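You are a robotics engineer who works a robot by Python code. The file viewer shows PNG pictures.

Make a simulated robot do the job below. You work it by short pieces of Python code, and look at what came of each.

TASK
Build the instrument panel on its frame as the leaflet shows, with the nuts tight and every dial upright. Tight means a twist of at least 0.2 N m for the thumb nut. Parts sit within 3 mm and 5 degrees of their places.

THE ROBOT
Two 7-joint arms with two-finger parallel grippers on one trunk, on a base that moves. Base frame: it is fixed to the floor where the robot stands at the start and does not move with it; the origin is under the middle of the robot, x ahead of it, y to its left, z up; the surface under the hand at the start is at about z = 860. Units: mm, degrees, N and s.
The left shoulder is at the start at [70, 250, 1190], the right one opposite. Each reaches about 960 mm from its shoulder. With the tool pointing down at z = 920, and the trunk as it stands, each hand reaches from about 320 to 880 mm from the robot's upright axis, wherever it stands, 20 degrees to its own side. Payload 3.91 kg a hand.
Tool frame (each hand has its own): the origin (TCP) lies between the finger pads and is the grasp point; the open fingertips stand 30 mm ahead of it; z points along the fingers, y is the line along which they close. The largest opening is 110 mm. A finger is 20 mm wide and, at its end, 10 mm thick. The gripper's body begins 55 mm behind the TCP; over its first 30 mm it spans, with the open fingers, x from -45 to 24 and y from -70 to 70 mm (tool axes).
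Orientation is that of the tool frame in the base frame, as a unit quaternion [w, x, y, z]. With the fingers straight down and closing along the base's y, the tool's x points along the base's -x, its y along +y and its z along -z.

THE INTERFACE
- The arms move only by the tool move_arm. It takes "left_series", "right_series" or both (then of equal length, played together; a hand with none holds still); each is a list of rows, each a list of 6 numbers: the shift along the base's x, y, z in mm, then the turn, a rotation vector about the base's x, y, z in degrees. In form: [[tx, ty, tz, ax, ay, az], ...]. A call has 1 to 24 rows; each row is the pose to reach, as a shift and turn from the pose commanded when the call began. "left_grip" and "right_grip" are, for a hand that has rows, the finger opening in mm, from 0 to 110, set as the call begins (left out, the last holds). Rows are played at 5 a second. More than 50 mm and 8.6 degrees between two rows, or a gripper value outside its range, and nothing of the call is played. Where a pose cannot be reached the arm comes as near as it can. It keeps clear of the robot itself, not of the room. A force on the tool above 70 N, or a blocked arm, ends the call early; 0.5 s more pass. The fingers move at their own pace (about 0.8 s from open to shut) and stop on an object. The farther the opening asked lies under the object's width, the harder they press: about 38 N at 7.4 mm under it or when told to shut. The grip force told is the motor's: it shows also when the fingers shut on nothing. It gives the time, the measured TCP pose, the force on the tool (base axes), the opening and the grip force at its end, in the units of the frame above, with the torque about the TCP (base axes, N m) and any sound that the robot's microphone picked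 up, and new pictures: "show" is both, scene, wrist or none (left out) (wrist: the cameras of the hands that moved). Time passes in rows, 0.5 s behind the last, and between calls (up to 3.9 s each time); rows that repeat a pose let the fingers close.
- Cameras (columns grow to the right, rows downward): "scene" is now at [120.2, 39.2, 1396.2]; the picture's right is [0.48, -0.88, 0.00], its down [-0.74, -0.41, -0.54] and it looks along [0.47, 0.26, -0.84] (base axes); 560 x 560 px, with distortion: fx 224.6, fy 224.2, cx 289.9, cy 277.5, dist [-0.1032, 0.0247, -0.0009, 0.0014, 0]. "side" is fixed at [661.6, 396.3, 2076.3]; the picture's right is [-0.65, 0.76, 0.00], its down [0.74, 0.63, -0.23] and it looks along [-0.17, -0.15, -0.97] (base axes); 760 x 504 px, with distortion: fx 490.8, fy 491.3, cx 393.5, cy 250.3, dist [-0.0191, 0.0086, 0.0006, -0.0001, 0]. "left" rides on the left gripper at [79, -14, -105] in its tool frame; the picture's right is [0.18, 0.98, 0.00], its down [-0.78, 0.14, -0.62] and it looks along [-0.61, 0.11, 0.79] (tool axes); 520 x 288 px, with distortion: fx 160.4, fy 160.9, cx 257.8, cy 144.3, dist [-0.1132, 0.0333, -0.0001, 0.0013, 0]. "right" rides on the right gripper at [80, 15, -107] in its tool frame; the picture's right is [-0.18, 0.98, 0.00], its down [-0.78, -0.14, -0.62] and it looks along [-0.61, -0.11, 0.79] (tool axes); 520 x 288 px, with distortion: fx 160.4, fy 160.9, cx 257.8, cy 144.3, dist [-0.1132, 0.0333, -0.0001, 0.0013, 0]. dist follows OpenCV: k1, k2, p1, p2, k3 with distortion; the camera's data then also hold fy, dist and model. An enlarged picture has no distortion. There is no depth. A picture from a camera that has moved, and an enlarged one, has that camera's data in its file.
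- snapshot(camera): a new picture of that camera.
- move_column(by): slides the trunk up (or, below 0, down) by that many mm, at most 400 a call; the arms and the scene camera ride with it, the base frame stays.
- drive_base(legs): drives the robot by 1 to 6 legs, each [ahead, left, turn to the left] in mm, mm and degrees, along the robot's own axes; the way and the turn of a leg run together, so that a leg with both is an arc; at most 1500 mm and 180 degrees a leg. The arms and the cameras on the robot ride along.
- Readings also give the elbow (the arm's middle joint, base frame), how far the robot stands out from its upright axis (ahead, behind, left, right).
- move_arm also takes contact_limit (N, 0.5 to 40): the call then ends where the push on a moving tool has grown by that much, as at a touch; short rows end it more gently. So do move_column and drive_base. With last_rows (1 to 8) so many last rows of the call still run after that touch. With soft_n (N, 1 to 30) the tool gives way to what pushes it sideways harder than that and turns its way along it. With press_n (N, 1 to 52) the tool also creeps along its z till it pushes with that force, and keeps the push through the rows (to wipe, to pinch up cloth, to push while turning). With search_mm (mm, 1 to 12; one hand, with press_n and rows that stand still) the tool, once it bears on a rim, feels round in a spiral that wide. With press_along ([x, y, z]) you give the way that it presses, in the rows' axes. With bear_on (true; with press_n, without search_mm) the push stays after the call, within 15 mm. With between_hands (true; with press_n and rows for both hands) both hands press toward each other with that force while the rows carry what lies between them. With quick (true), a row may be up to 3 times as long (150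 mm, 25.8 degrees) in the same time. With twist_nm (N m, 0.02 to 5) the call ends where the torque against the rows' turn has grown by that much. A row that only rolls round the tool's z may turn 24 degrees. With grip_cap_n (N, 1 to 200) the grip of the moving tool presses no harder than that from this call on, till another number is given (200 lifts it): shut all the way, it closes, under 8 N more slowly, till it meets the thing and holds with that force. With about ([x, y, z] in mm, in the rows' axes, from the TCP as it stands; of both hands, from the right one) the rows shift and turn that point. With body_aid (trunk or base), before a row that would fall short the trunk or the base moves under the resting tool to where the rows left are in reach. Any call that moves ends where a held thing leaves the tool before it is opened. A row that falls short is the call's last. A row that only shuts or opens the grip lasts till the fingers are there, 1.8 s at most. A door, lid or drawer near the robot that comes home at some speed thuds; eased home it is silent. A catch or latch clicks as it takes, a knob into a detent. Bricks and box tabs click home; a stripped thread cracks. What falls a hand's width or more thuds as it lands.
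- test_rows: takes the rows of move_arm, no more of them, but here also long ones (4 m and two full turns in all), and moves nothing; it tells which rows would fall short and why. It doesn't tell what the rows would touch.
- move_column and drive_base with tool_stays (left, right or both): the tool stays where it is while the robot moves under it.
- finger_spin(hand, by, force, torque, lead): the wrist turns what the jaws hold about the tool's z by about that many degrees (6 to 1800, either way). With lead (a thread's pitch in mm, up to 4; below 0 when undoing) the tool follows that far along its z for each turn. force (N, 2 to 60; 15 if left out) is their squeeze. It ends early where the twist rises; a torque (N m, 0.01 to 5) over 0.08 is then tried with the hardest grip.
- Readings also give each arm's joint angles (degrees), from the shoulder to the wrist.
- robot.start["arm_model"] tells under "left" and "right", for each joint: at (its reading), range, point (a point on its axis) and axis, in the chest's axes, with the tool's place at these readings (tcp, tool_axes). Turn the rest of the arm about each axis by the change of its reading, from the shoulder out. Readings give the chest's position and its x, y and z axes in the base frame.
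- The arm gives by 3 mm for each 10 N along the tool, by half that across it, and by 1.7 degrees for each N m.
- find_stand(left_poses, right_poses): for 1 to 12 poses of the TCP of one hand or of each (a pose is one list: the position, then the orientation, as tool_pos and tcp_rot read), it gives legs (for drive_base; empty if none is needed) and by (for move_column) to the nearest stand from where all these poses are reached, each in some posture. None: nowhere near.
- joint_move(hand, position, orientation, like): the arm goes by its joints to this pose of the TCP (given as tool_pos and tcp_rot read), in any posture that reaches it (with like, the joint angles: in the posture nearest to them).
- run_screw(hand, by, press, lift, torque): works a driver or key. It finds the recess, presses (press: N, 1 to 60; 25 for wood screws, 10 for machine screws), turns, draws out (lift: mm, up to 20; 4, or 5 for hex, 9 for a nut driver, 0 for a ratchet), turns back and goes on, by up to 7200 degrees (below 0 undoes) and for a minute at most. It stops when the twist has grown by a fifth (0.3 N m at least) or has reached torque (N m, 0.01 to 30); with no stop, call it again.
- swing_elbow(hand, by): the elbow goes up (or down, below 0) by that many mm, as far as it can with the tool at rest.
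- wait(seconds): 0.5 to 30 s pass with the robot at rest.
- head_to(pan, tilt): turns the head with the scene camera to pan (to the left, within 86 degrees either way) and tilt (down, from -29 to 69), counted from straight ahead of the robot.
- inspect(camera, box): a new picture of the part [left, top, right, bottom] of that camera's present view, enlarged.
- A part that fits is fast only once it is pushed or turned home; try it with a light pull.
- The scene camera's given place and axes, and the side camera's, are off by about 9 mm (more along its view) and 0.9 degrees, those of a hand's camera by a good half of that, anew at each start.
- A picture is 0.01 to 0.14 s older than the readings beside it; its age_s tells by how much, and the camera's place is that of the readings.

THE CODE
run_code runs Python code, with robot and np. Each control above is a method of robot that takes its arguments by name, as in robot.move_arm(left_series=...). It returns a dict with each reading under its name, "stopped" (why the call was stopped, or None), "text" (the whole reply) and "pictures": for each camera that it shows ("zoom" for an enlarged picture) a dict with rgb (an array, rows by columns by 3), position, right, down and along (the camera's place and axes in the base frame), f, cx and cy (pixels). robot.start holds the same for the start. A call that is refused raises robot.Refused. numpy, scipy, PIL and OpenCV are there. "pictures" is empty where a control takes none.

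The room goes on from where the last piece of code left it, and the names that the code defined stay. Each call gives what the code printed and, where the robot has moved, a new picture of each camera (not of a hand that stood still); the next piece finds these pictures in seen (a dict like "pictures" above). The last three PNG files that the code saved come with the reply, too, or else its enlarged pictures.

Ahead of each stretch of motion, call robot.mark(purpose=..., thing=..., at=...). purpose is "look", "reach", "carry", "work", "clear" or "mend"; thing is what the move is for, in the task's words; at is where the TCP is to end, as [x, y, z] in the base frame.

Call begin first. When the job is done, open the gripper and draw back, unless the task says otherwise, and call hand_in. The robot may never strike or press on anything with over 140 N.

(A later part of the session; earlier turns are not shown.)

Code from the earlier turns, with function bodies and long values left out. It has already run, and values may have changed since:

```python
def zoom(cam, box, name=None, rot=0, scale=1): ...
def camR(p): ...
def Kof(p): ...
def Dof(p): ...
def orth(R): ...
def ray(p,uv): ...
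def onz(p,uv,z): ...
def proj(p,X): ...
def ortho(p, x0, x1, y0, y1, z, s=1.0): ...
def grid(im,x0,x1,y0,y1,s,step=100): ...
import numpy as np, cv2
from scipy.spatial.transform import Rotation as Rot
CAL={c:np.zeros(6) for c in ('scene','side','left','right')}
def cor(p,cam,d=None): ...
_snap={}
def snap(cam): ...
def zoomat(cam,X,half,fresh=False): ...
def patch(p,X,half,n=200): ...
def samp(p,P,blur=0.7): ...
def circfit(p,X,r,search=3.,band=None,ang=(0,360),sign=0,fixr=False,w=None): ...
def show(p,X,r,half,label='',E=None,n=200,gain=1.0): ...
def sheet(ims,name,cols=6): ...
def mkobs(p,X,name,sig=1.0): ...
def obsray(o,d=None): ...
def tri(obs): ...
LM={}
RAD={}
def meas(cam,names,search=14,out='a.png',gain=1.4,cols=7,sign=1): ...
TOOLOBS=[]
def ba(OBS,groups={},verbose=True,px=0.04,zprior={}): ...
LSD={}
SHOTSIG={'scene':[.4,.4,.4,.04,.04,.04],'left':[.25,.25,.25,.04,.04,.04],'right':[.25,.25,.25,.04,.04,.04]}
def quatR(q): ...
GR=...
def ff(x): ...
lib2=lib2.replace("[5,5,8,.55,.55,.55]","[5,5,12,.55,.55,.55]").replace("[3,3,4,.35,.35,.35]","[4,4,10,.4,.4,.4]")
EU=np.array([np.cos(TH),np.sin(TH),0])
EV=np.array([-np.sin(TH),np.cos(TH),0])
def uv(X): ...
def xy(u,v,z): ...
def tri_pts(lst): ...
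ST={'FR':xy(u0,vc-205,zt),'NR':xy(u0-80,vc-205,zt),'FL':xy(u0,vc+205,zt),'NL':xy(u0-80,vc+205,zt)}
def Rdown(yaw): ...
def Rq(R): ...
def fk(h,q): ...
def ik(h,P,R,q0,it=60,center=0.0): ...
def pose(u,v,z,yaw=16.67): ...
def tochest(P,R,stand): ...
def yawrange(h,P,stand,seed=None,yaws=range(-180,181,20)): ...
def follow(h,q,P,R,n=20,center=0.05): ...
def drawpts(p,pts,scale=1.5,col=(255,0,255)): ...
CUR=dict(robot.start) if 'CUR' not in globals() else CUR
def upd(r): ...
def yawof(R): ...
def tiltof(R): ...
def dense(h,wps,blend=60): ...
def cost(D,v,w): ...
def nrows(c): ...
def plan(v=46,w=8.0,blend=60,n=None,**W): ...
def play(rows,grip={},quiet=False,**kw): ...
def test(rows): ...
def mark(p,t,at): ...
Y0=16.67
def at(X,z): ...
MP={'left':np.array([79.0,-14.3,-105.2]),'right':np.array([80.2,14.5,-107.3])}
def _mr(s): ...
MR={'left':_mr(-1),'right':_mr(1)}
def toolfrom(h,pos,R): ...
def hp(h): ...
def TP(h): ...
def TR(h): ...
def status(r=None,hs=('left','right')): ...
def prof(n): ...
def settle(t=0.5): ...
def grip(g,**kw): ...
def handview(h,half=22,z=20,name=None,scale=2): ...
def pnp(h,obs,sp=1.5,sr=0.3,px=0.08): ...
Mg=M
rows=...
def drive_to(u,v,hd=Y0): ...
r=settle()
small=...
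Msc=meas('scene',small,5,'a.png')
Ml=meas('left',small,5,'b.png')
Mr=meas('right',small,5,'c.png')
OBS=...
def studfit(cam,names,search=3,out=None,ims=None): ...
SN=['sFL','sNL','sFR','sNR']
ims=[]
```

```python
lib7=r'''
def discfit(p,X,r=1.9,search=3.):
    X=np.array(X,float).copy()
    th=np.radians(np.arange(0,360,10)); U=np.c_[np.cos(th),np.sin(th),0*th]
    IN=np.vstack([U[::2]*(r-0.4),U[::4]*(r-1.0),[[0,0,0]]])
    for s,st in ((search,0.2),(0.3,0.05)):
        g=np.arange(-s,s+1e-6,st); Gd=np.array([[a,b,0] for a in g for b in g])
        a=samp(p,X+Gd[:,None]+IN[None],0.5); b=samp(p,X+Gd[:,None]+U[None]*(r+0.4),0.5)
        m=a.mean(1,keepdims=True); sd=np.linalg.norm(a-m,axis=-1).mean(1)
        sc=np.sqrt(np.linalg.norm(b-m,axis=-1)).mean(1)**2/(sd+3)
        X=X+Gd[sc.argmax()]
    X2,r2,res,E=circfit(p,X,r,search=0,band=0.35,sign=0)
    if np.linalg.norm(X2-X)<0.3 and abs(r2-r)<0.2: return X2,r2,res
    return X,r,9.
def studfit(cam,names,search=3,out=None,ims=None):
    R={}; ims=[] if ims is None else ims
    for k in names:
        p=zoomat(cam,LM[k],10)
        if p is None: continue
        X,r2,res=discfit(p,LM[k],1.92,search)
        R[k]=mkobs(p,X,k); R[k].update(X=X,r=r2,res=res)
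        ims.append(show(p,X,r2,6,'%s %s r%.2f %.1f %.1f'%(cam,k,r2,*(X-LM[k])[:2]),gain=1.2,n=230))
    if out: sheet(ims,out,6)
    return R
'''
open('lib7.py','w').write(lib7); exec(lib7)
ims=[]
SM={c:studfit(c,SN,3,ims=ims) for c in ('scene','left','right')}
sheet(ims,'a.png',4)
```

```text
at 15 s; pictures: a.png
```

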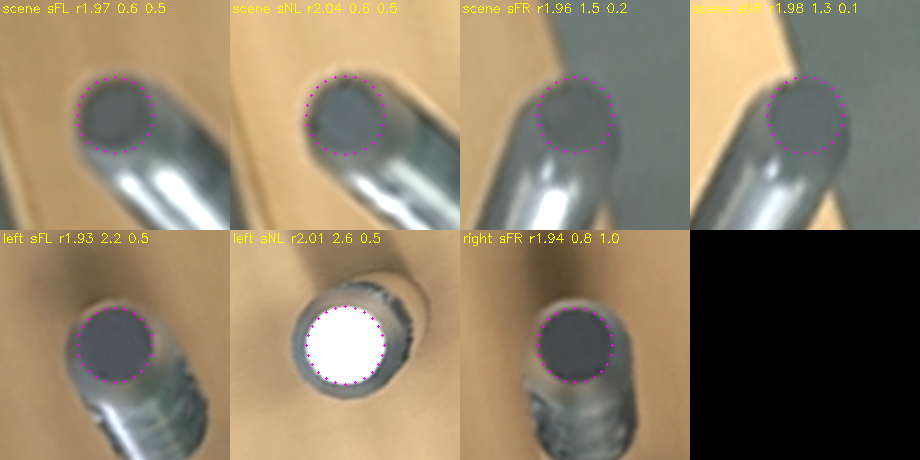

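```python
for c in SM:
    for k,o in SM[c].items():
        o['sig']=2.5 if c=='scene' else 1.; OBS.append(o)
lib2=lib2.replace("        for cam,Xc,n,s in TOOLOBS:","""        for a,b,dd,s in DISTS:
            if a in idx and b in idx: out.append([(np.linalg.norm(L[idx[a]]-L[idx[b]])-dd)/s])
        for cam,Xc,n,s in TOOLOBS:""")
_T=list(TOOLOBS); _S=dict(SHOTSIG); exec(lib2); TOOLOBS+=_T; SHOTSIG.update(_S); open('lib2.py','w').write(lib2)
DISTS=[]
GR['st']=(SN,0.05)
import time; t0=time.time(); ba(OBS,GR); print(time.time()-t0)
for a,b in (('sFL','sFR'),('sNL','sNR'),('sFL','sNL'),('sFR','sNR'),('pNL','pNR'),('pFL','pFR'),('pNL','pFL'),('pNR','pFR'),('scrFL','scrFR'),('scrFL','scrNL'),('sFL','sNR'),('sFR','sNL'),('pFL','pNR'),('pFR','pNL')): print(a,b,np.linalg.norm(LM[a]-LM[b]).round(2))
for k in SN+small: print(k,uv(LM[k]).round(2),LSD[k].round(1))
```

```text
scene [ 1.95  0.27 15.39  0.39 -0.64 -1.09] +- [0.79 0.71 0.84 0.06 0.07 0.08] med res 0.57
side [  0.59   3.4  -13.26  -0.14   0.03  -0.57] +- [0.98 1.12 1.23 0.05 0.04 0.06] med res 0.54
left [ -1.96   2.98 -12.35   0.37   0.23  -0.31] +- [0.29 0.3  0.49 0.07 0.07 0.07] med res 0.67
right [-1.34 -3.45 19.71 -0.44  0.25  0.25] +- [0.22 0.22 0.39 0.05 0.06 0.06] med res 0.68
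outliers []
shot max [1.3  0.72 1.29 0.04 0.07 0.05]
1.4770209789276123
sFL sFR 410.44
sNL sNR 410.48
sFL sNL 80.0
sFR sNR 80.13
pNL pNR 410.43
pFL pFR 410.4
pNL pFL 80.01
pNR pFR 80.04
scrFL scrFR 320.24
scrFL scrNL 200.16
sFL sNR 418.22
sFR sNL 418.17
pFL pNR 418.09
pFR pNL 418.2
sFL [322.65 296.33 952.19] [0.5 0.5 0.6]
sNL [242.65 296.34 952.19] [0.5 0.5 0.6]
sFR [ 322.63 -114.11  952.2 ] [0.4 0.4 0.6]
sNR [ 242.5  -114.14  952.2 ] [0.5 0.5 0.6]
scrFL [417.8  251.24 870.07] [0.4 0.4 0.5]
scrFR [417.71 -69.   870.05] [0.4 0.4 0.5]
scrNL [217.65 251.22 870.02] [0.5 0.5 0.6]
scrNR [217.53 -68.95 870.05] [0.4 0.4 0.6]
pNL [487.91 396.38 879.11] [0.6 0.6 0.5]
pFL [567.92 396.29 879.06] [0.6 0.6 0.5]
pNR [487.79 -14.05 879.02] [0.4 0.3 0.5]
pFR [567.83 -14.11 879.07] [0.4 0.4 0.5]
pL1 [498.87 339.27 879.08] [0.5 0.5 0.5]
pL2 [498.89 295.28 879.07] [0.5 0.5 0.5]
pL3 [498.88 251.23 879.06] [0.5 0.4 0.5]
pB1 [498.87 131.1  879.  ] [0.4 0.4 0.5]
pB2 [498.81  87.04 879.05] [0.4 0.4 0.5]
pB3 [498.8   43.   879.06] [0.4 0.4 0.5]
sp2 [ 241.59 -256.03  872.68] [0.5 0.5 0.6]
sp3 [631.77 476.69 872.64] [0.7 0.7 0.6]
n1 [ 469.9  -296.72  874.13] [0.5 0.5 0.5]
n2 [ 414.76 -411.83  874.07] [0.6 0.6 0.6]
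n3 [ 309.24 -391.09  874.09] [0.6 0.6 0.5]
n4 [819.8  390.38 874.1 ] [0.7 0.7 0.6]
at 15 s; pictures: none, as the robot has not moved
```

```python
DISTS[:]=[('sFL','sFR',410,.05),('sNL','sNR',410,.05),('sFL','sNL',80,.05),('sFR','sNR',80,.05),('pNL','pNR',410,.05),('pFL','pFR',410,.05),('scrFL','scrFR',320,.05),('scrFL','scrNL',200,.05)]
ba(OBS,GR)
for k in SN+['scrFL','sp2','pNL','n1']: print(k,uv(LM[k]).round(2))
lib8=r'''
def toolcam(p,h):
    """the picture p with its pose given in a level tool frame: x'=-x_tool, y'=y_tool, z'=-z_tool"""
    F=np.diag([-1.,1,-1]); q={k:v for k,v in p.items() if isinstance(k,str)}
    q['position']=F@MP[h]; R=MR[h]@F; q['right'],q['down'],q['along']=R
    return cor(q,h)
def heldcirc(h,ztool,r,search=4,sign=1,ang=(0,360),half=16,band=None,gain=2.0,xy0=(0,0)):
    p=zoomat(h,TP(h)+TR(h)@[0,0,ztool],half); q=toolcam(p,h)
    X,r2,res,E=circfit(q,[-xy0[0],xy0[1],-ztool],r,search=search,sign=sign,ang=ang,band=band)
    return np.array([-X[0],X[1],-X[2]]),r2,res,show(q,X,r2,half,'%s %.2f %.2f r%.2f'%(h,-X[0],X[1],r2),n=300,gain=gain),q
'''
open('lib8.py','w').write(lib8); exec(lib8)
ims=[]; HX={}
for h,Mx,bad in (('left',Ml,('pNL','pFL','pL2','pL3','sp3','n4')),('right',Mr,('n4',))):
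    X,r2,res,im,q=heldcirc(h,21,3.7); ims.append(im); HX[h]=X
    Xo,ro,reso,E=circfit(q,[-X[0],X[1],-21],10,search=0,sign=1,ang=(-40,40),fixr=True); 
    print(h,'hole',X.round(2),round(r2,2),round(res,2),'far edge',np.linalg.norm(E[:,:2]-[-X[0],X[1]],axis=1).mean().round(2))
    P,R,x,e=pnp(h,[o for k,o in Mx.items() if k not in bad]+list(SM[h].values()))
    print(' pnp',uv(P).round(2),round(yawof(R),2),tiltof(R).round(2),e.max().round(2))
    k='sFL' if h=='left' else 'sFR'
    print(' spacer bottom - stud',uv(P+R@(X+[0,0,12])-LM[k]).round(2))
    globals()['PN_'+h]=(P,R)
sheet(ims,'a.png')
```

```text
scene [ 2.05  0.21 15.73  0.39 -0.64 -1.09] +- [0.77 0.7  0.75 0.06 0.07 0.08] med res 0.52
side [  0.58   3.32 -12.29  -0.13   0.03  -0.57] +- [0.92 1.02 0.47 0.04 0.04 0.06] med res 0.57
left [ -2.05   2.99 -12.35   0.38   0.25  -0.31] +- [0.27 0.29 0.49 0.07 0.07 0.07] med res 0.74
right [-1.31 -3.45 19.7  -0.45  0.25  0.25] +- [0.22 0.21 0.39 0.05 0.06 0.06] med res 0.7
outliers []
shot max [1.49 0.62 1.15 0.04 0.08 0.05]
sFL [322.69 296.05 952.36]
sNL [242.7  296.05 952.36]
sFR [ 322.65 -113.96  952.37]
sNR [ 242.64 -113.95  952.36]
scrFL [417.76 251.06 870.3 ]
sp2 [ 241.7  -255.76  872.92]
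pNL [487.78 396.01 879.37]
n1 [ 469.8  -296.42  874.36]
left hole [-0.65  0.41 21.  ] 3.72 0.11 far edge 10.1
 pnp [ 333.02  296.81 1028.06] 16.52 [ 0.2  -0.25] 0.04
 spacer bottom - stud [11.15  1.23 42.7 ]
right hole [ 0.57 -0.26 21.  ] 3.67 0.04 far edge 10.06
 pnp [ 334.44 -115.47 1030.21] 16.8 [0.21 0.35] 0.07
 spacer bottom - stud [11.06 -1.61 44.84]
at 15 s; pictures: a.png
```

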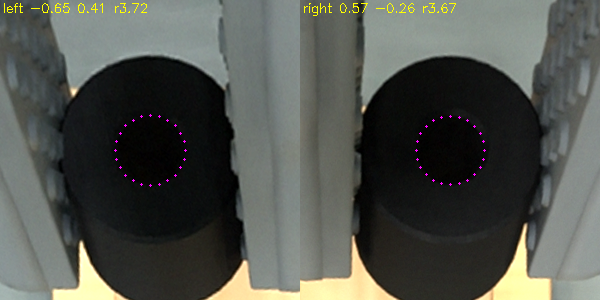

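```python
lib9=r'''
POSE={}
def upd(r):
    CUR.update({k:v for k,v in r.items() if k not in('pictures','text')}); _snap.clear(); POSE.clear(); return r
def TP(h): return POSE[h][0] if h in POSE else hp(h)[0]
def TR(h): return POSE[h][1] if h in POSE else hp(h)[1]
def bodyhides(h,X):
    P,R=hp(h); x=R.T@(X-P); c=MP[h]+CAL[h][:3]@MR[h]; d=x-c
    if d[2]<=0: return True
    t=(-45-c[2])/d[2]; a=c+t*d
    return a[0]<24 and abs(a[1])<72
def loc(h,names,search=4,out=None,verbose=True,keep=False):
    obs=[]; ims=[]
    for k in names:
        if bodyhides(h,LM[k]): continue
        p=zoomat(h,LM[k],RAD[k]+search+4)
        if p is None: continue
        if k in SN: X,r2,res=discfit(p,LM[k],1.92,search); good=res<0.08
        else:
            X,r2,res,E=circfit(p,LM[k],RAD[k],search=search,sign=1); good=res<0.075 and abs(r2-RAD[k])<0.22 and len(E)>62
        u=proj(p,X+np.array([[a,b,0] for a,b in((1,0),(-1,0),(0,1),(0,-1))])*(r2+.3)); H,W=p['rgb'].shape[:2]
        good=good and u.min()>0 and u[:,0].max()<W and u[:,1].max()<H
        o=mkobs(p,X,k); o.update(X=X,r=r2,res=res)
        if good: obs.append(o)
        if out: ims.append(show(p,X,r2,r2+6,'%s %s'%(k,'ok' if good else 'BAD'),gain=1.3))
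    if out and ims: sheet(ims,out,7)
    while obs:
        P,R,x,e=pnp(h,obs)
        if e.max()<0.3: break
        obs.pop(int(e.argmax()))
    if len(obs)<2: print(h,'too few marks',[o['name'] for o in obs]); return obs
    POSE[h]=(P,R)
    if verbose: print(h,'true uvz',uv(P).round(2),'yaw %.2f'%yawof(R),'tilt',tiltof(R).round(2),'corr',x.round(2),'maxres %.2f'%e.max(),[o['name'] for o in obs])
    if keep and len(obs)>=4: OBS.extend(obs)
    return obs
def tcp_for(X,hx,yaw): return np.array(X,float)-Rdown(yaw)@hx
'''
open('lib9.py','w').write(lib9); exec(lib9)
POSE['left']=PN_left; POSE['right']=PN_right
ZS=952.36
mark('carry','spacers',at(LM['sFL'],953))
W={h:[(tcp_for(at(LM[k],ZS+24),HX[h]+[0,0,12],Y0),Y0),(tcp_for(at(LM[k],ZS+4),HX[h]+[0,0,12],Y0),Y0)] for h,k in(('left','sFL'),('right','sFR'))}
r=play(plan(v=16,**W)); r=settle()
small=[k for k in small]
for h,k in(('left','sFL'),('right','sFR')):
    loc(h,small+[s for s in SN if s!=k],keep=True)
    print(' spacer bottom - stud',uv(TP(h)+TR(h)@(HX[h]+[0,0,12])-LM[k]).round(2))
handview('left',30,35,'a.png'); handview('right',30,35,'b.png')
```

```text
left joints allow a turn about the tool's z of: [240.0, -100.0] | right joints allow a turn about the tool's z of: [280.0, -60.0]
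left uvz [321.36 295.21 990.01] yaw 16.60 tilt [ 0.22 -0.13] F [0.4, -1.0, 0.5] T [-0.03, 0.0, -0.02] w 18.0 gf 18.6 q [85, 52, -86, 126, 87, -92, 74] elb z 1170.4
right uvz [ 321.85 -114.84  991.02] yaw 16.74 tilt [-0.27 -0.04] F [0.4, 0.0, -0.2] T [0.02, -0.05, 0.02] w 18.9 gf 22.5 q [117, 47, -123, 126, -82, 69, -108] elb z 1311.1
left true uvz [321.26 295.01 990.13] yaw 16.54 tilt [ 0.17 -0.26] corr [-0.4  -0.14 -0.1  -0.05 -0.12 -0.06] maxres 0.03 ['scrFL', 'scrFR', 'pNR', 'pFR', 'pB2', 'pB3', 'sNL']
 spacer bottom - stud [-0.61 -0.59  4.78]
right true uvz [ 323.2  -114.03  990.42] yaw 16.80 tilt [-0.17  0.05] corr [ 1.05  0.79 -0.59  0.09  0.08  0.06] maxres 0.05 ['pL2', 'pL3', 'sp2', 'n1', 'n2', 'n3', 'sNR']
 spacer bottom - stud [-0.07 -0.42  5.05]
at 18 s; pictures: scene, right, left, side, a.png, b.png
```

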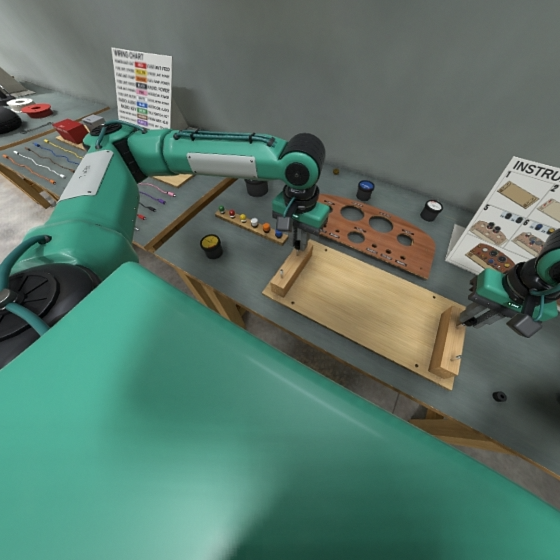

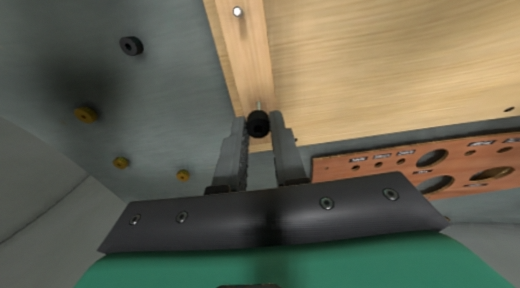

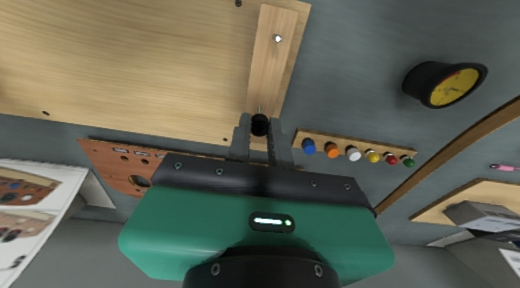

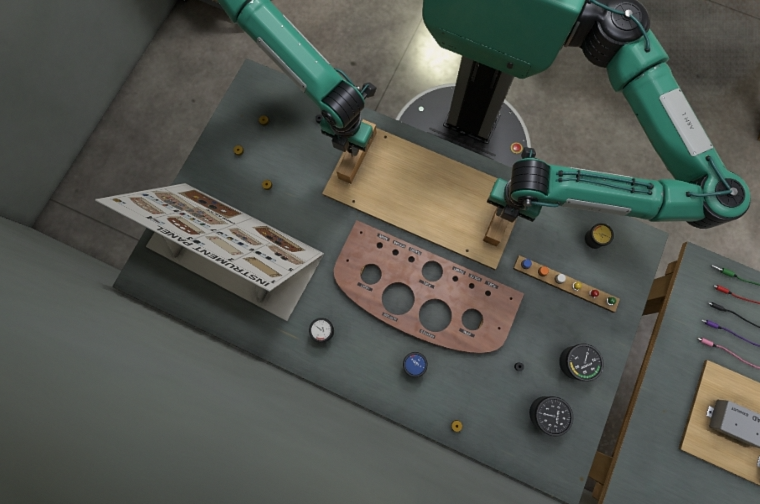

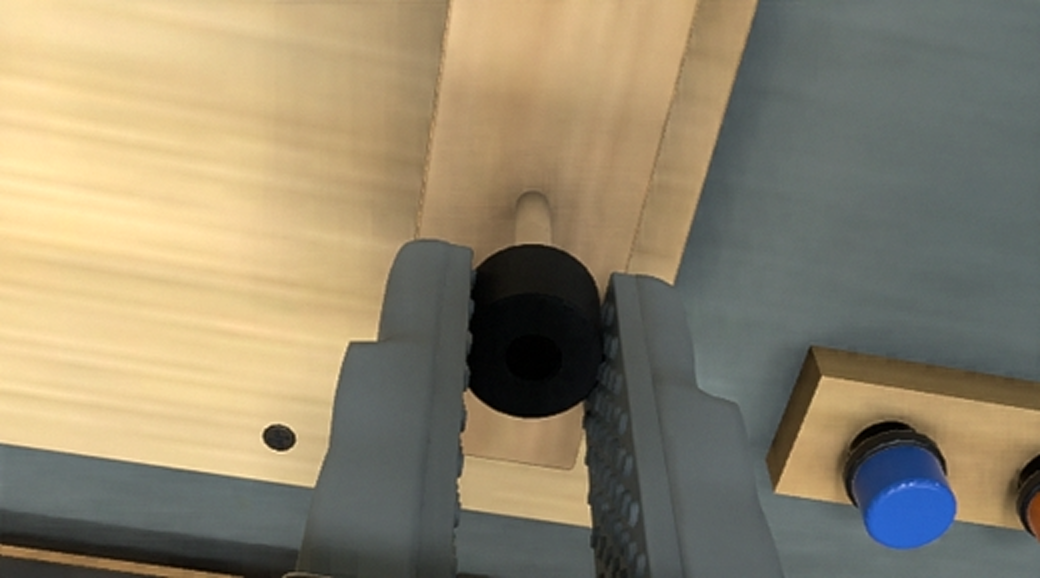

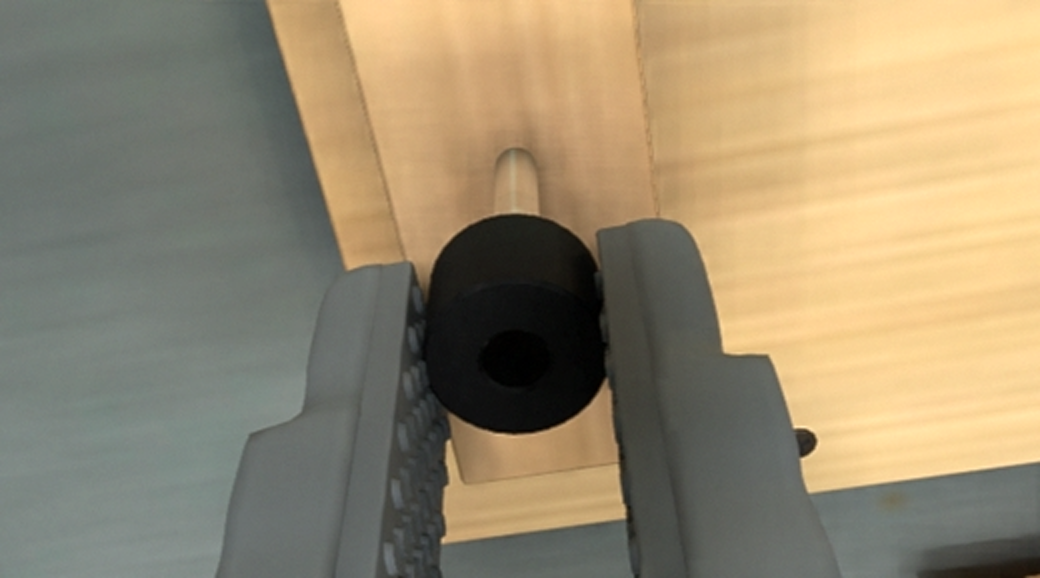

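```python
def truecam(p,h):
    """hand picture with the pose found from the marks"""
    q={k:v for k,v in p.items() if isinstance(k,str)}
    P,R=TP(h),TR(h); q['position']=P+R@MP[h]; q['right'],q['down'],q['along']=MR[h]@R.T
    return cor(q,h)
def upatch(p,X,half,n=300,gain=1.0):
    g=np.linspace(half,-half,n); P=np.array(X)+g[:,None,None]*EU+g[None,:,None]*EV
    uvp=proj(p,P.reshape(-1,3)).reshape(n,n,2).astype(np.float32)
    return np.clip(cv2.remap(p['rgb'],uvp[...,0],uvp[...,1],cv2.INTER_CUBIC)*float(gain),0,255).astype(np.uint8)
def cross(im,half,step=5,label=''):
    im=np.ascontiguousarray(im); n=im.shape[0]; s=(n-1)/(2*half)
    for a in np.arange(-(half//step)*step,half+.01,step):
        for b in np.arange(-(half//step)*step,half+.01,step):
            cv2.circle(im,(int(round((n-1)/2-a*s)),int(round((n-1)/2-b*s))),2 if a==b==0 else 1,(255,0,255),-1)
    cv2.putText(im,label,(2,12),0,0.45,(255,255,0),1); return im
ims=[]
for h,k in(('left','sFL'),('right','sFR')):
    for z in (919,921,923):
        X=at(LM[k],z); p=truecam(zoomat(h,X,12),h); im=upatch(p,X,8,260)
        cv2.circle(im,(130,130),int(3*260/16),(255,0,255),1); cv2.putText(im,'%s %d'%(h,z),(2,12),0,.45,(255,255,0),1); ims.append(im)
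sheet(ims,'a.png',3)
```

```text
at 18 s; pictures: a.png
```

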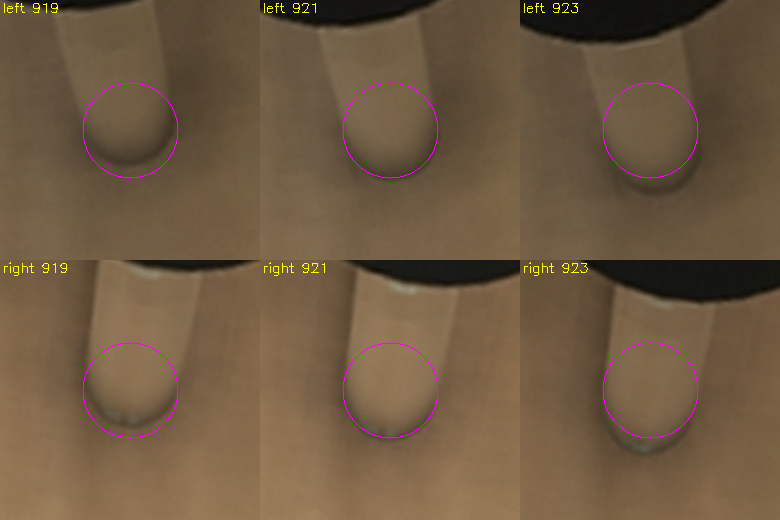

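```python
ZR=920.6
W={h:[(tcp_for(at(LM[k],ZS+1.5),HX[h]+[0,0,12],Y0),Y0),(tcp_for(at(LM[k],ZR+0.2),HX[h]+[0,0,12],Y0),Y0)] for h,k in(('left','sFL'),('right','sFR'))}
r=play(plan(v=5,blend=1.5,**W),contact_limit=8)
for h,k in(('left','sFL'),('right','sFR')):
    loc(h,small+[s for s in SN if s!=k])
    print(' spacer bottom - rail',uv(TP(h)+TR(h)@(HX[h]+[0,0,12])-at(LM[k],ZR)).round(2))
handview('left',30,25,'a.png'); handview('right',30,25,'b.png')
```

```text
STOPPED: stopped in row 4 (right hand): the force on the tool changed by as much as was asked; the commanded pose now lies on the row's line, as far along as the tool got
left joints allow a turn about the tool's z of: [240.0, -100.0] | right joints allow a turn about the tool's z of: [280.0, -60.0] | stopped in row 4 (right hand): the force on the tool changed by as much as was asked; the commanded pose now lies on the row's line, as far along as the tool got
left uvz [322.51 296.5  985.74] yaw 16.60 tilt [-0.12  0.23] F [0.3, -0.1, -0.1] T [-0.04, -0.04, 0.0] w 18.0 gf 18.2 q [84, 52, -86, 126, 87, -92, 73] elb z 1166.5
right uvz [ 322.36 -113.34  985.96] yaw 16.71 tilt [ 0.02 -0.18] F [-0.2, -0.2, -0.1] T [-0.01, 0.01, 0.03] w 18.9 gf 23.1 q [116, 47, -123, 126, -83, 69, -107] elb z 1307.9
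left true uvz [322.27 296.47 985.16] yaw 16.53 tilt [-0.18  0.13] corr [-0.44  0.11 -0.66 -0.06 -0.09 -0.07] maxres 0.03 ['scrFL', 'pNR', 'pFR', 'pB2', 'pB3', 'sNL']
 spacer bottom - rail [ 0.13  0.75 31.56]
right true uvz [ 323.   -113.59  986.14] yaw 16.79 tilt [ 0.15 -0.25] corr [ 0.56 -0.43  0.06  0.13 -0.07  0.08] maxres 0.04 ['pL2', 'pL3', 'sp2', 'n2', 'n3', 'sNR']
 spacer bottom - rail [-0.06  0.14 32.54]
at 19 s; pictures: scene, right, left, side, a.png, b.png
```

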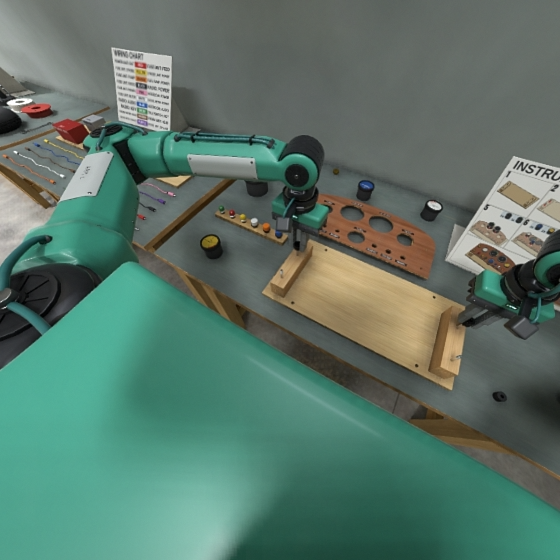

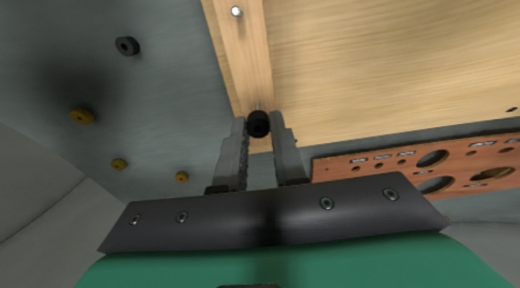

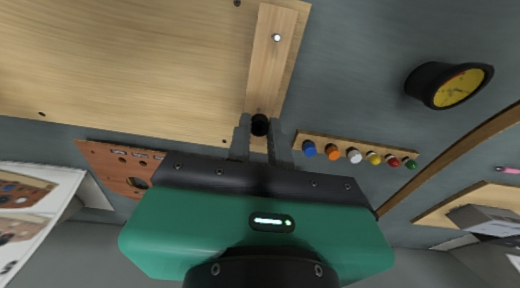

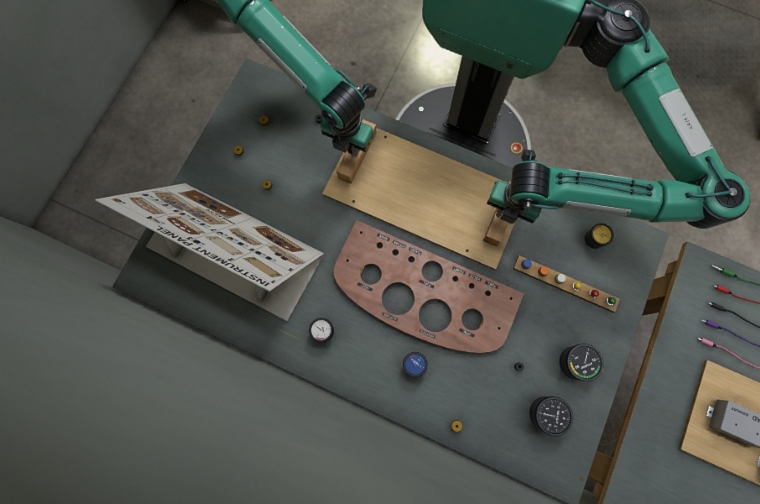

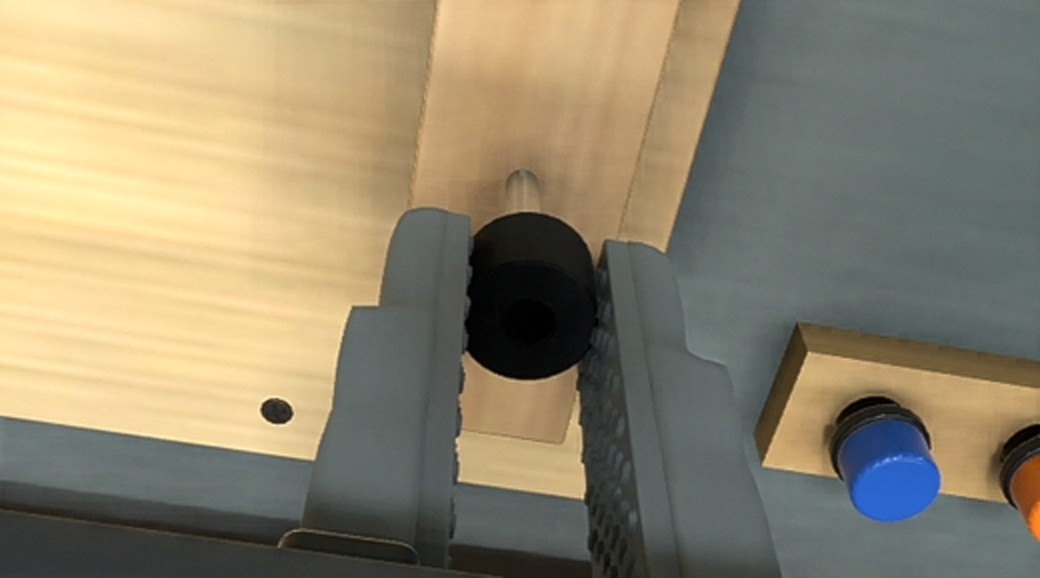

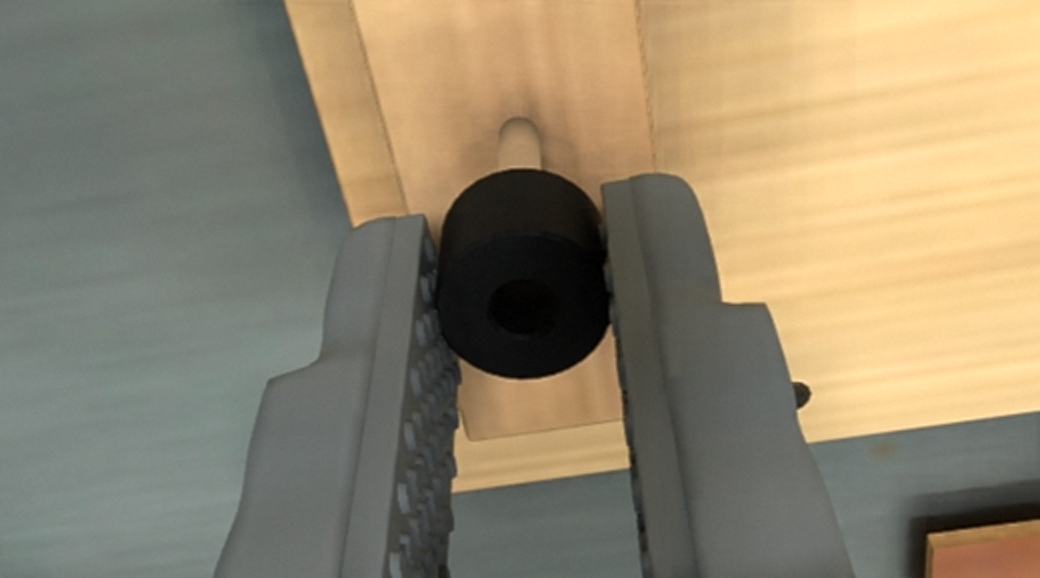

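```python
ims=[]
for h in ('left','right'):
    X,r2,res,im,q=heldcirc(h,21,3.7,gain=3); ims.append(im); print(h,X.round(2),r2)
sheet(ims,'a.png')
ims=[]
for h,k in(('left','sFL'),('right','sFR')):
    p=zoomat('scene',LM[k],20); c=proj(p,LM[k])[0].astype(int); 
    im=drawpts(p,[LM[k],at(LM[k],ZR),TP(h)+TR(h)@(HX[h]+[0,0,12]),TP(h)+TR(h)@(HX[h])],4)
    x0=max(0,c[0]*4-300); y0=max(0,c[1]*4-300)
    ims.append(np.clip(im[y0:y0+600,x0:x0+600]*1.5,0,255).astype(np.uint8))
sheet(ims,'b.png')
```

```text
left [-0.62  0.37 21.  ] 3.67480934070003
right [ 0.6 -0.3 21. ] 3.6913962040755353
at 19 s; pictures: a.png, b.png
```

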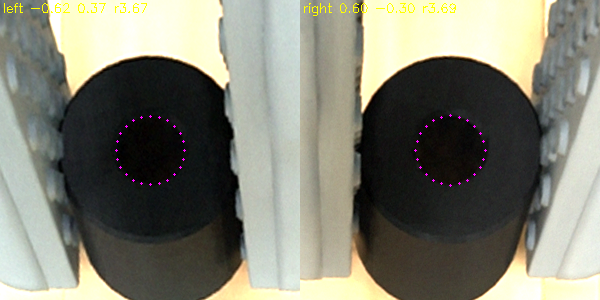

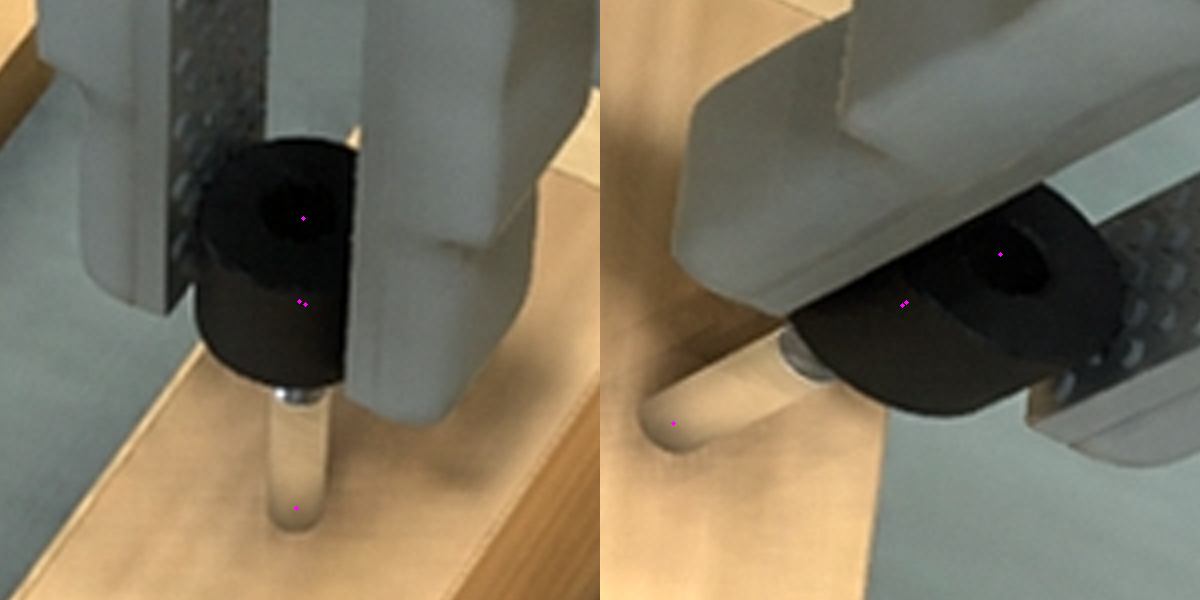

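```python
def rowsto(h,P,yaw,zs):
    """lateral shift and turn at once, then the heights zs (TCP)"""
    d=np.array(P)-TP(h); rv=Rot.from_matrix(Rdown(yaw)@TR(h).T).as_rotvec(degrees=True) if yaw is not None else np.zeros(3)
    return [[round(float(a),3) for a in (d[0],d[1],z-TP(h)[2],*rv)] for z in zs]
zs=ZS+33+np.array([-0.5,-2,-4,-7,-11,-16,-21,-26,-30,-31.6])
rows={'left':rowsto('left',TP('left')-0.4*EV,None,zs),'right':rowsto('right',TP('right'),None,zs)}
r=play(rows,contact_limit=10)
for h,k in(('left','sFL'),('right','sFR')):
    loc(h,small+[s for s in SN if s!=k])
    print(' spacer bottom - rail',uv(TP(h)+TR(h)@(HX[h]+[0,0,12])-at(LM[k],ZR)).round(2))
handview('left',30,25,'a.png'); handview('right',30,25,'b.png')
```

```text
STOPPED: stopped in row 4 (right hand): the force on the tool changed by as much as was asked; the commanded pose now lies on the row's line, as far along as the tool got
left joints allow a turn about the tool's z of: [240.0, -100.0] | right joints allow a turn about the tool's z of: [280.0, -60.0] | stopped in row 4 (right hand): the force on the tool changed by as much as was asked; the commanded pose now lies on the row's line, as far along as the tool got
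left uvz [323.72 295.21 981.83] yaw 17.09 tilt [-0.23  0.26] F [0.2, -0.2, 0.0] T [0.02, -0.02, 0.01] w 18.0 gf 18.2 q [84, 52, -86, 126, 87, -92, 74] elb z 1166.9
right uvz [ 323.2  -114.05  985.86] yaw 16.75 tilt [ 0.02 -0.46] F [2.2, -1.4, -0.5] T [-0.01, -0.06, 0.01] w 18.9 gf 22.7 q [116, 47, -123, 126, -84, 69, -107] elb z 1307.4
left true uvz [322.48 295.43 982.11] yaw 17.03 tilt [-0.22  0.28] corr [-1.26 -0.08  0.3   0.    0.02 -0.06] maxres 0.05 ['scrFL', 'scrFR', 'pNR', 'pFR', 'pB2', 'pB3', 'sNL']
 spacer bottom - rail [ 0.24 -0.28 28.5 ]
right true uvz [ 323.4  -113.22  985.6 ] yaw 16.80 tilt [ 0.12 -0.34] corr [ 0.18  0.6  -0.1   0.1   0.12  0.05] maxres 0.06 ['pL2', 'pL3', 'sp2', 'n2', 'n3', 'sNR']
 spacer bottom - rail [ 0.39  0.48 32.  ]
at 20 s; pictures: scene, left, side, a.png, b.png
```

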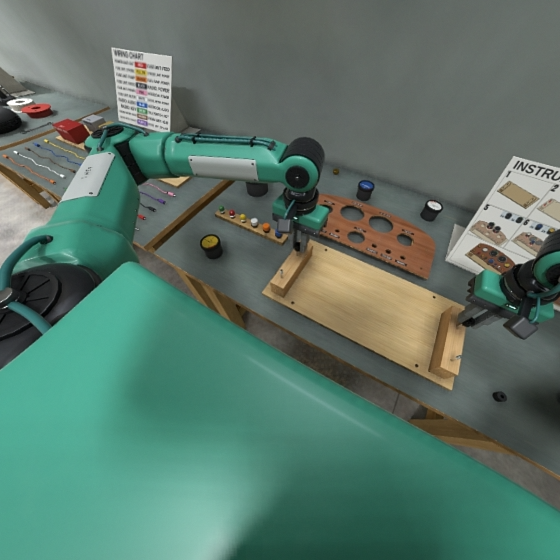

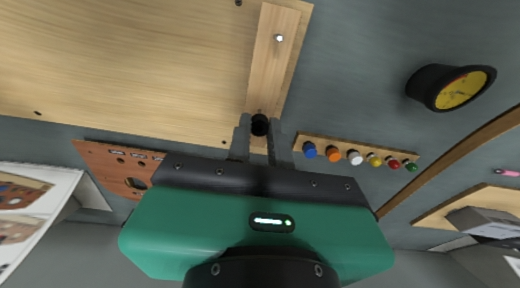

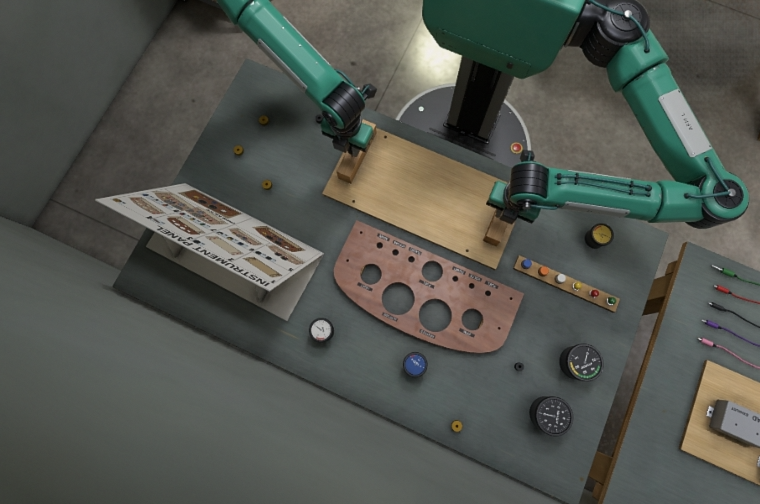

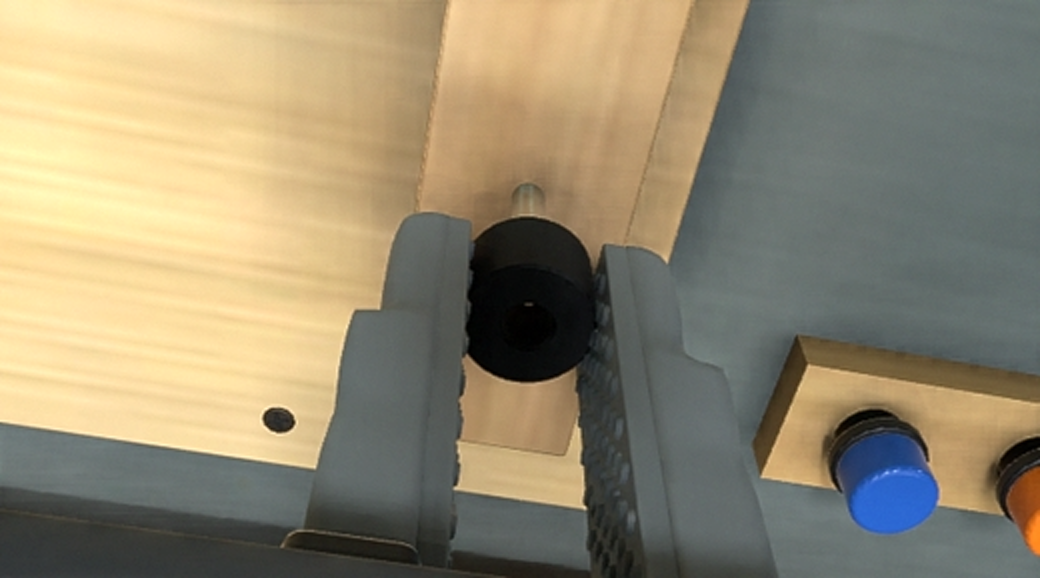

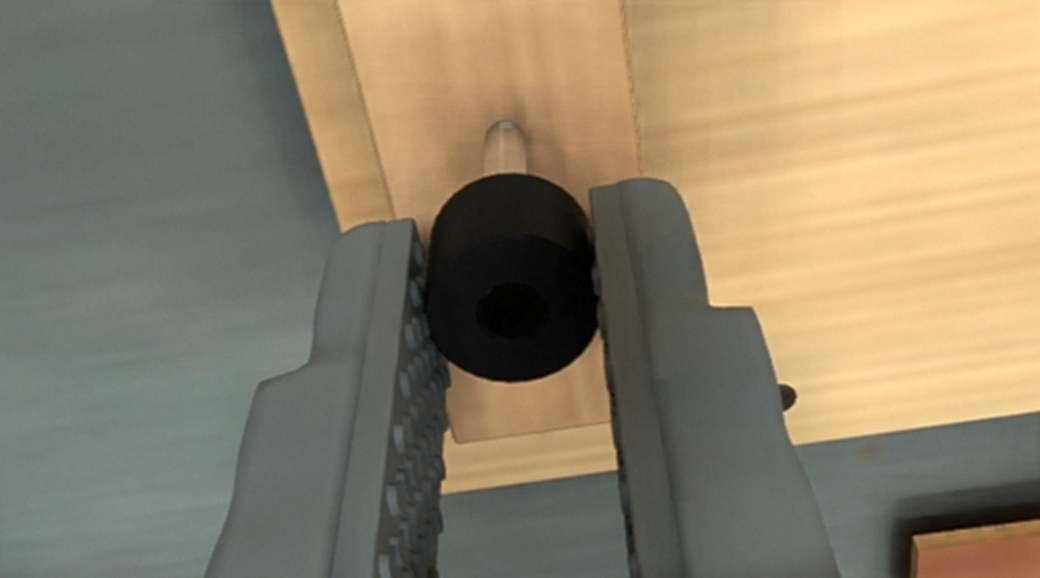

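```python
zr=ZS+33+np.array([0,-1.5,-3.5,-6,-10,-15,-20,-25,-29.5,-31.6]); zl=np.minimum(zr,TP('left')[2]-0.3)
rows={'left':rowsto('left',TP('left'),None,zl),'right':rowsto('right',TP('right')-0.75*EV,None,zr)}
r=play(rows,contact_limit=14)
for h,k in(('left','sFL'),('right','sFR')):
    loc(h,small+[s for s in SN if s!=k])
    print(' spacer bottom - rail',uv(TP(h)+TR(h)@(HX[h]+[0,0,12])-at(LM[k],ZR)).round(2))
handview('left',30,25,'a.png'); handview('right',30,25,'b.png')
```

```text
left joints allow a turn about the tool's z of: [240.0, -100.0] | right joints allow a turn about the tool's z of: [280.0, -60.0]
left uvz [323.07 295.59 953.  ] yaw 17.04 tilt [-0.1   0.35] F [-0.6, 0.1, 1.9] T [0.04, 0.0, 0.03] w 18.0 gf 18.8 q [81, 52, -87, 125, 83, -90, 74] elb z 1151.1
right uvz [ 323.23 -113.02  955.31] yaw 16.80 tilt [ 0.02 -0.43] F [3.6, -0.9, 3.1] T [-0.04, -0.09, 0.02] w 18.9 gf 22.4 q [113, 46, -124, 126, -88, 67, -106] elb z 1291.8
left true uvz [322.4  296.02 953.96] yaw 17.06 tilt [-0.25  0.27] corr [-0.91  0.47  0.95 -0.15 -0.08  0.02] maxres 0.04 ['pNR', 'pFR', 'pB2', 'pB3', 'sNL']
 spacer bottom - rail [0.16 0.29 0.36]
right true uvz [ 323.26 -113.4   954.77] yaw 16.81 tilt [ 0.13 -0.41] corr [ 0.18 -0.57 -0.53  0.11  0.02  0.01] maxres 0.07 ['pL3', 'pB1', 'sp2', 'n2', 'n3', 'sNR']
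 spacer bottom - rail [0.29 0.3  1.17]
at 23 s; pictures: scene, right, left, side, a.png, b.png
```

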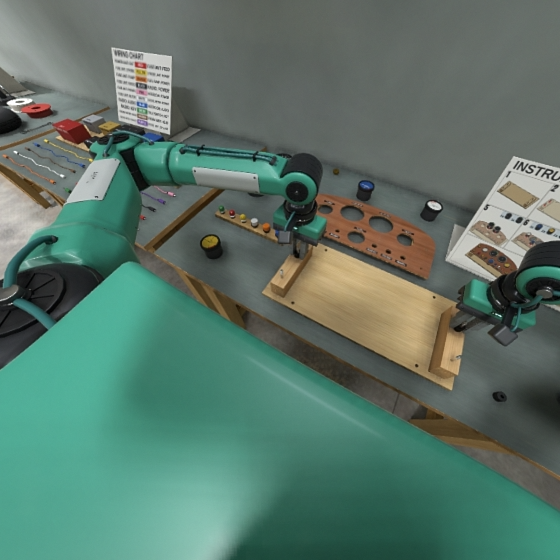

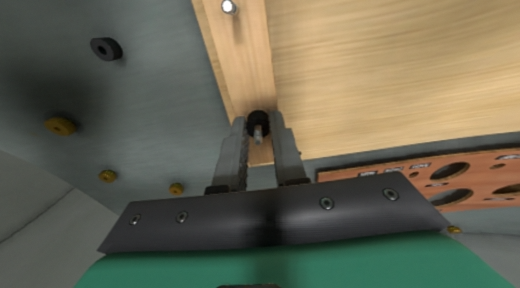

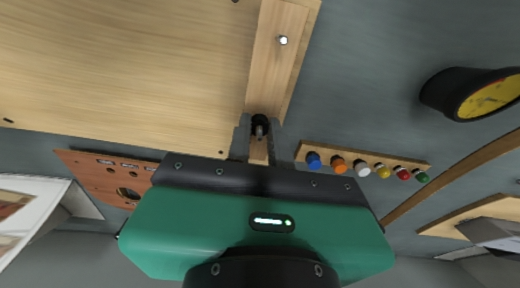

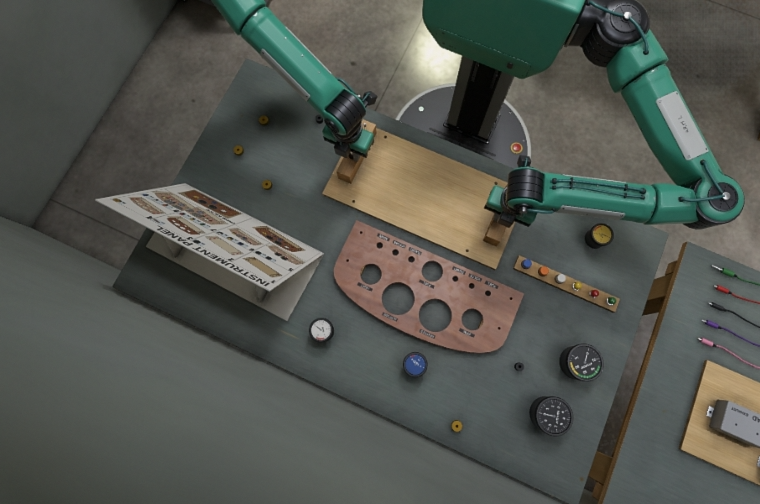

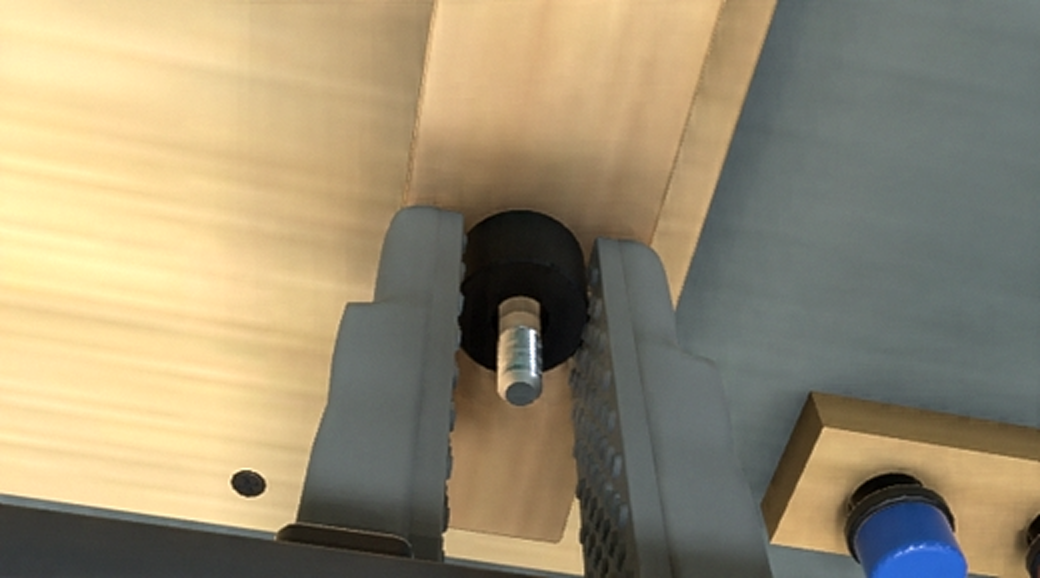

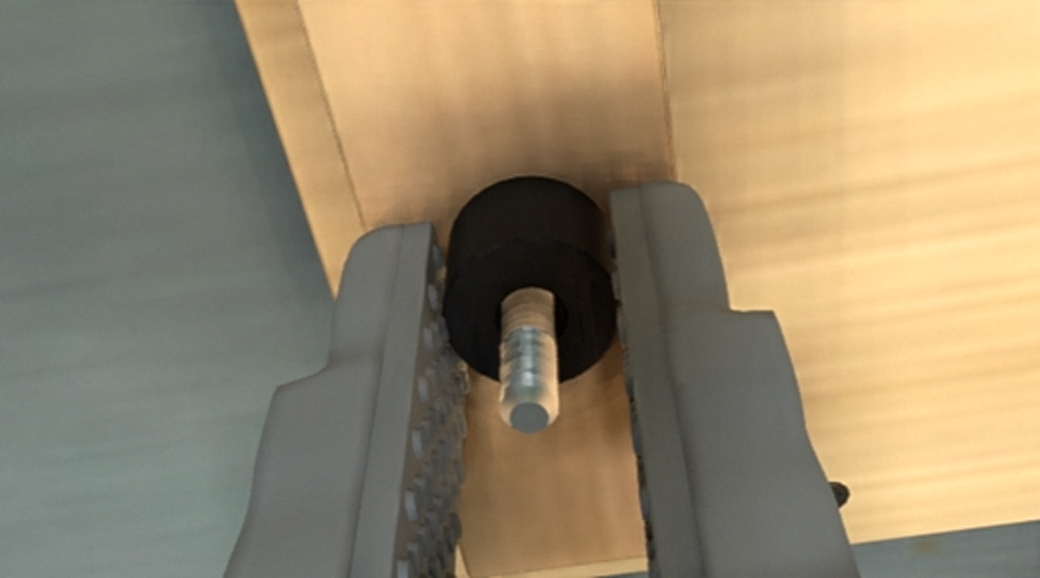

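```python
ims=[]
for h,k in(('left','sFL'),('right','sFR')):
    p=truecam(zoomat(h,LM[k],12),h); X,r2,res=discfit(p,LM[k],1.92,2); print(h,'stud top seen - map',uv(X-LM[k]).round(2),r2,res)
    zt=(TP(h)+TR(h)@HX[h])[2]; X=at(LM[k],zt); p=truecam(zoomat(h,X,14),h)
    im=upatch(p,X,12,480,3.0); 
    for rr in (3,10): 
        for t in np.radians(np.arange(0,360,10)): cv2.circle(im,(int(240+20*rr*np.cos(t)),int(240+20*rr*np.sin(t))),1,(255,0,255),-1)
    ims.append(im)
sheet(ims,'a.png')
```

```text
left stud top seen - map [-0.1   0.03  0.  ] 1.9582578594366256 0.0327000116922469
right stud top seen - map [ 0.06 -0.    0.  ] 1.9593844059971774 0.01771729239436226
at 23 s; pictures: a.png
```

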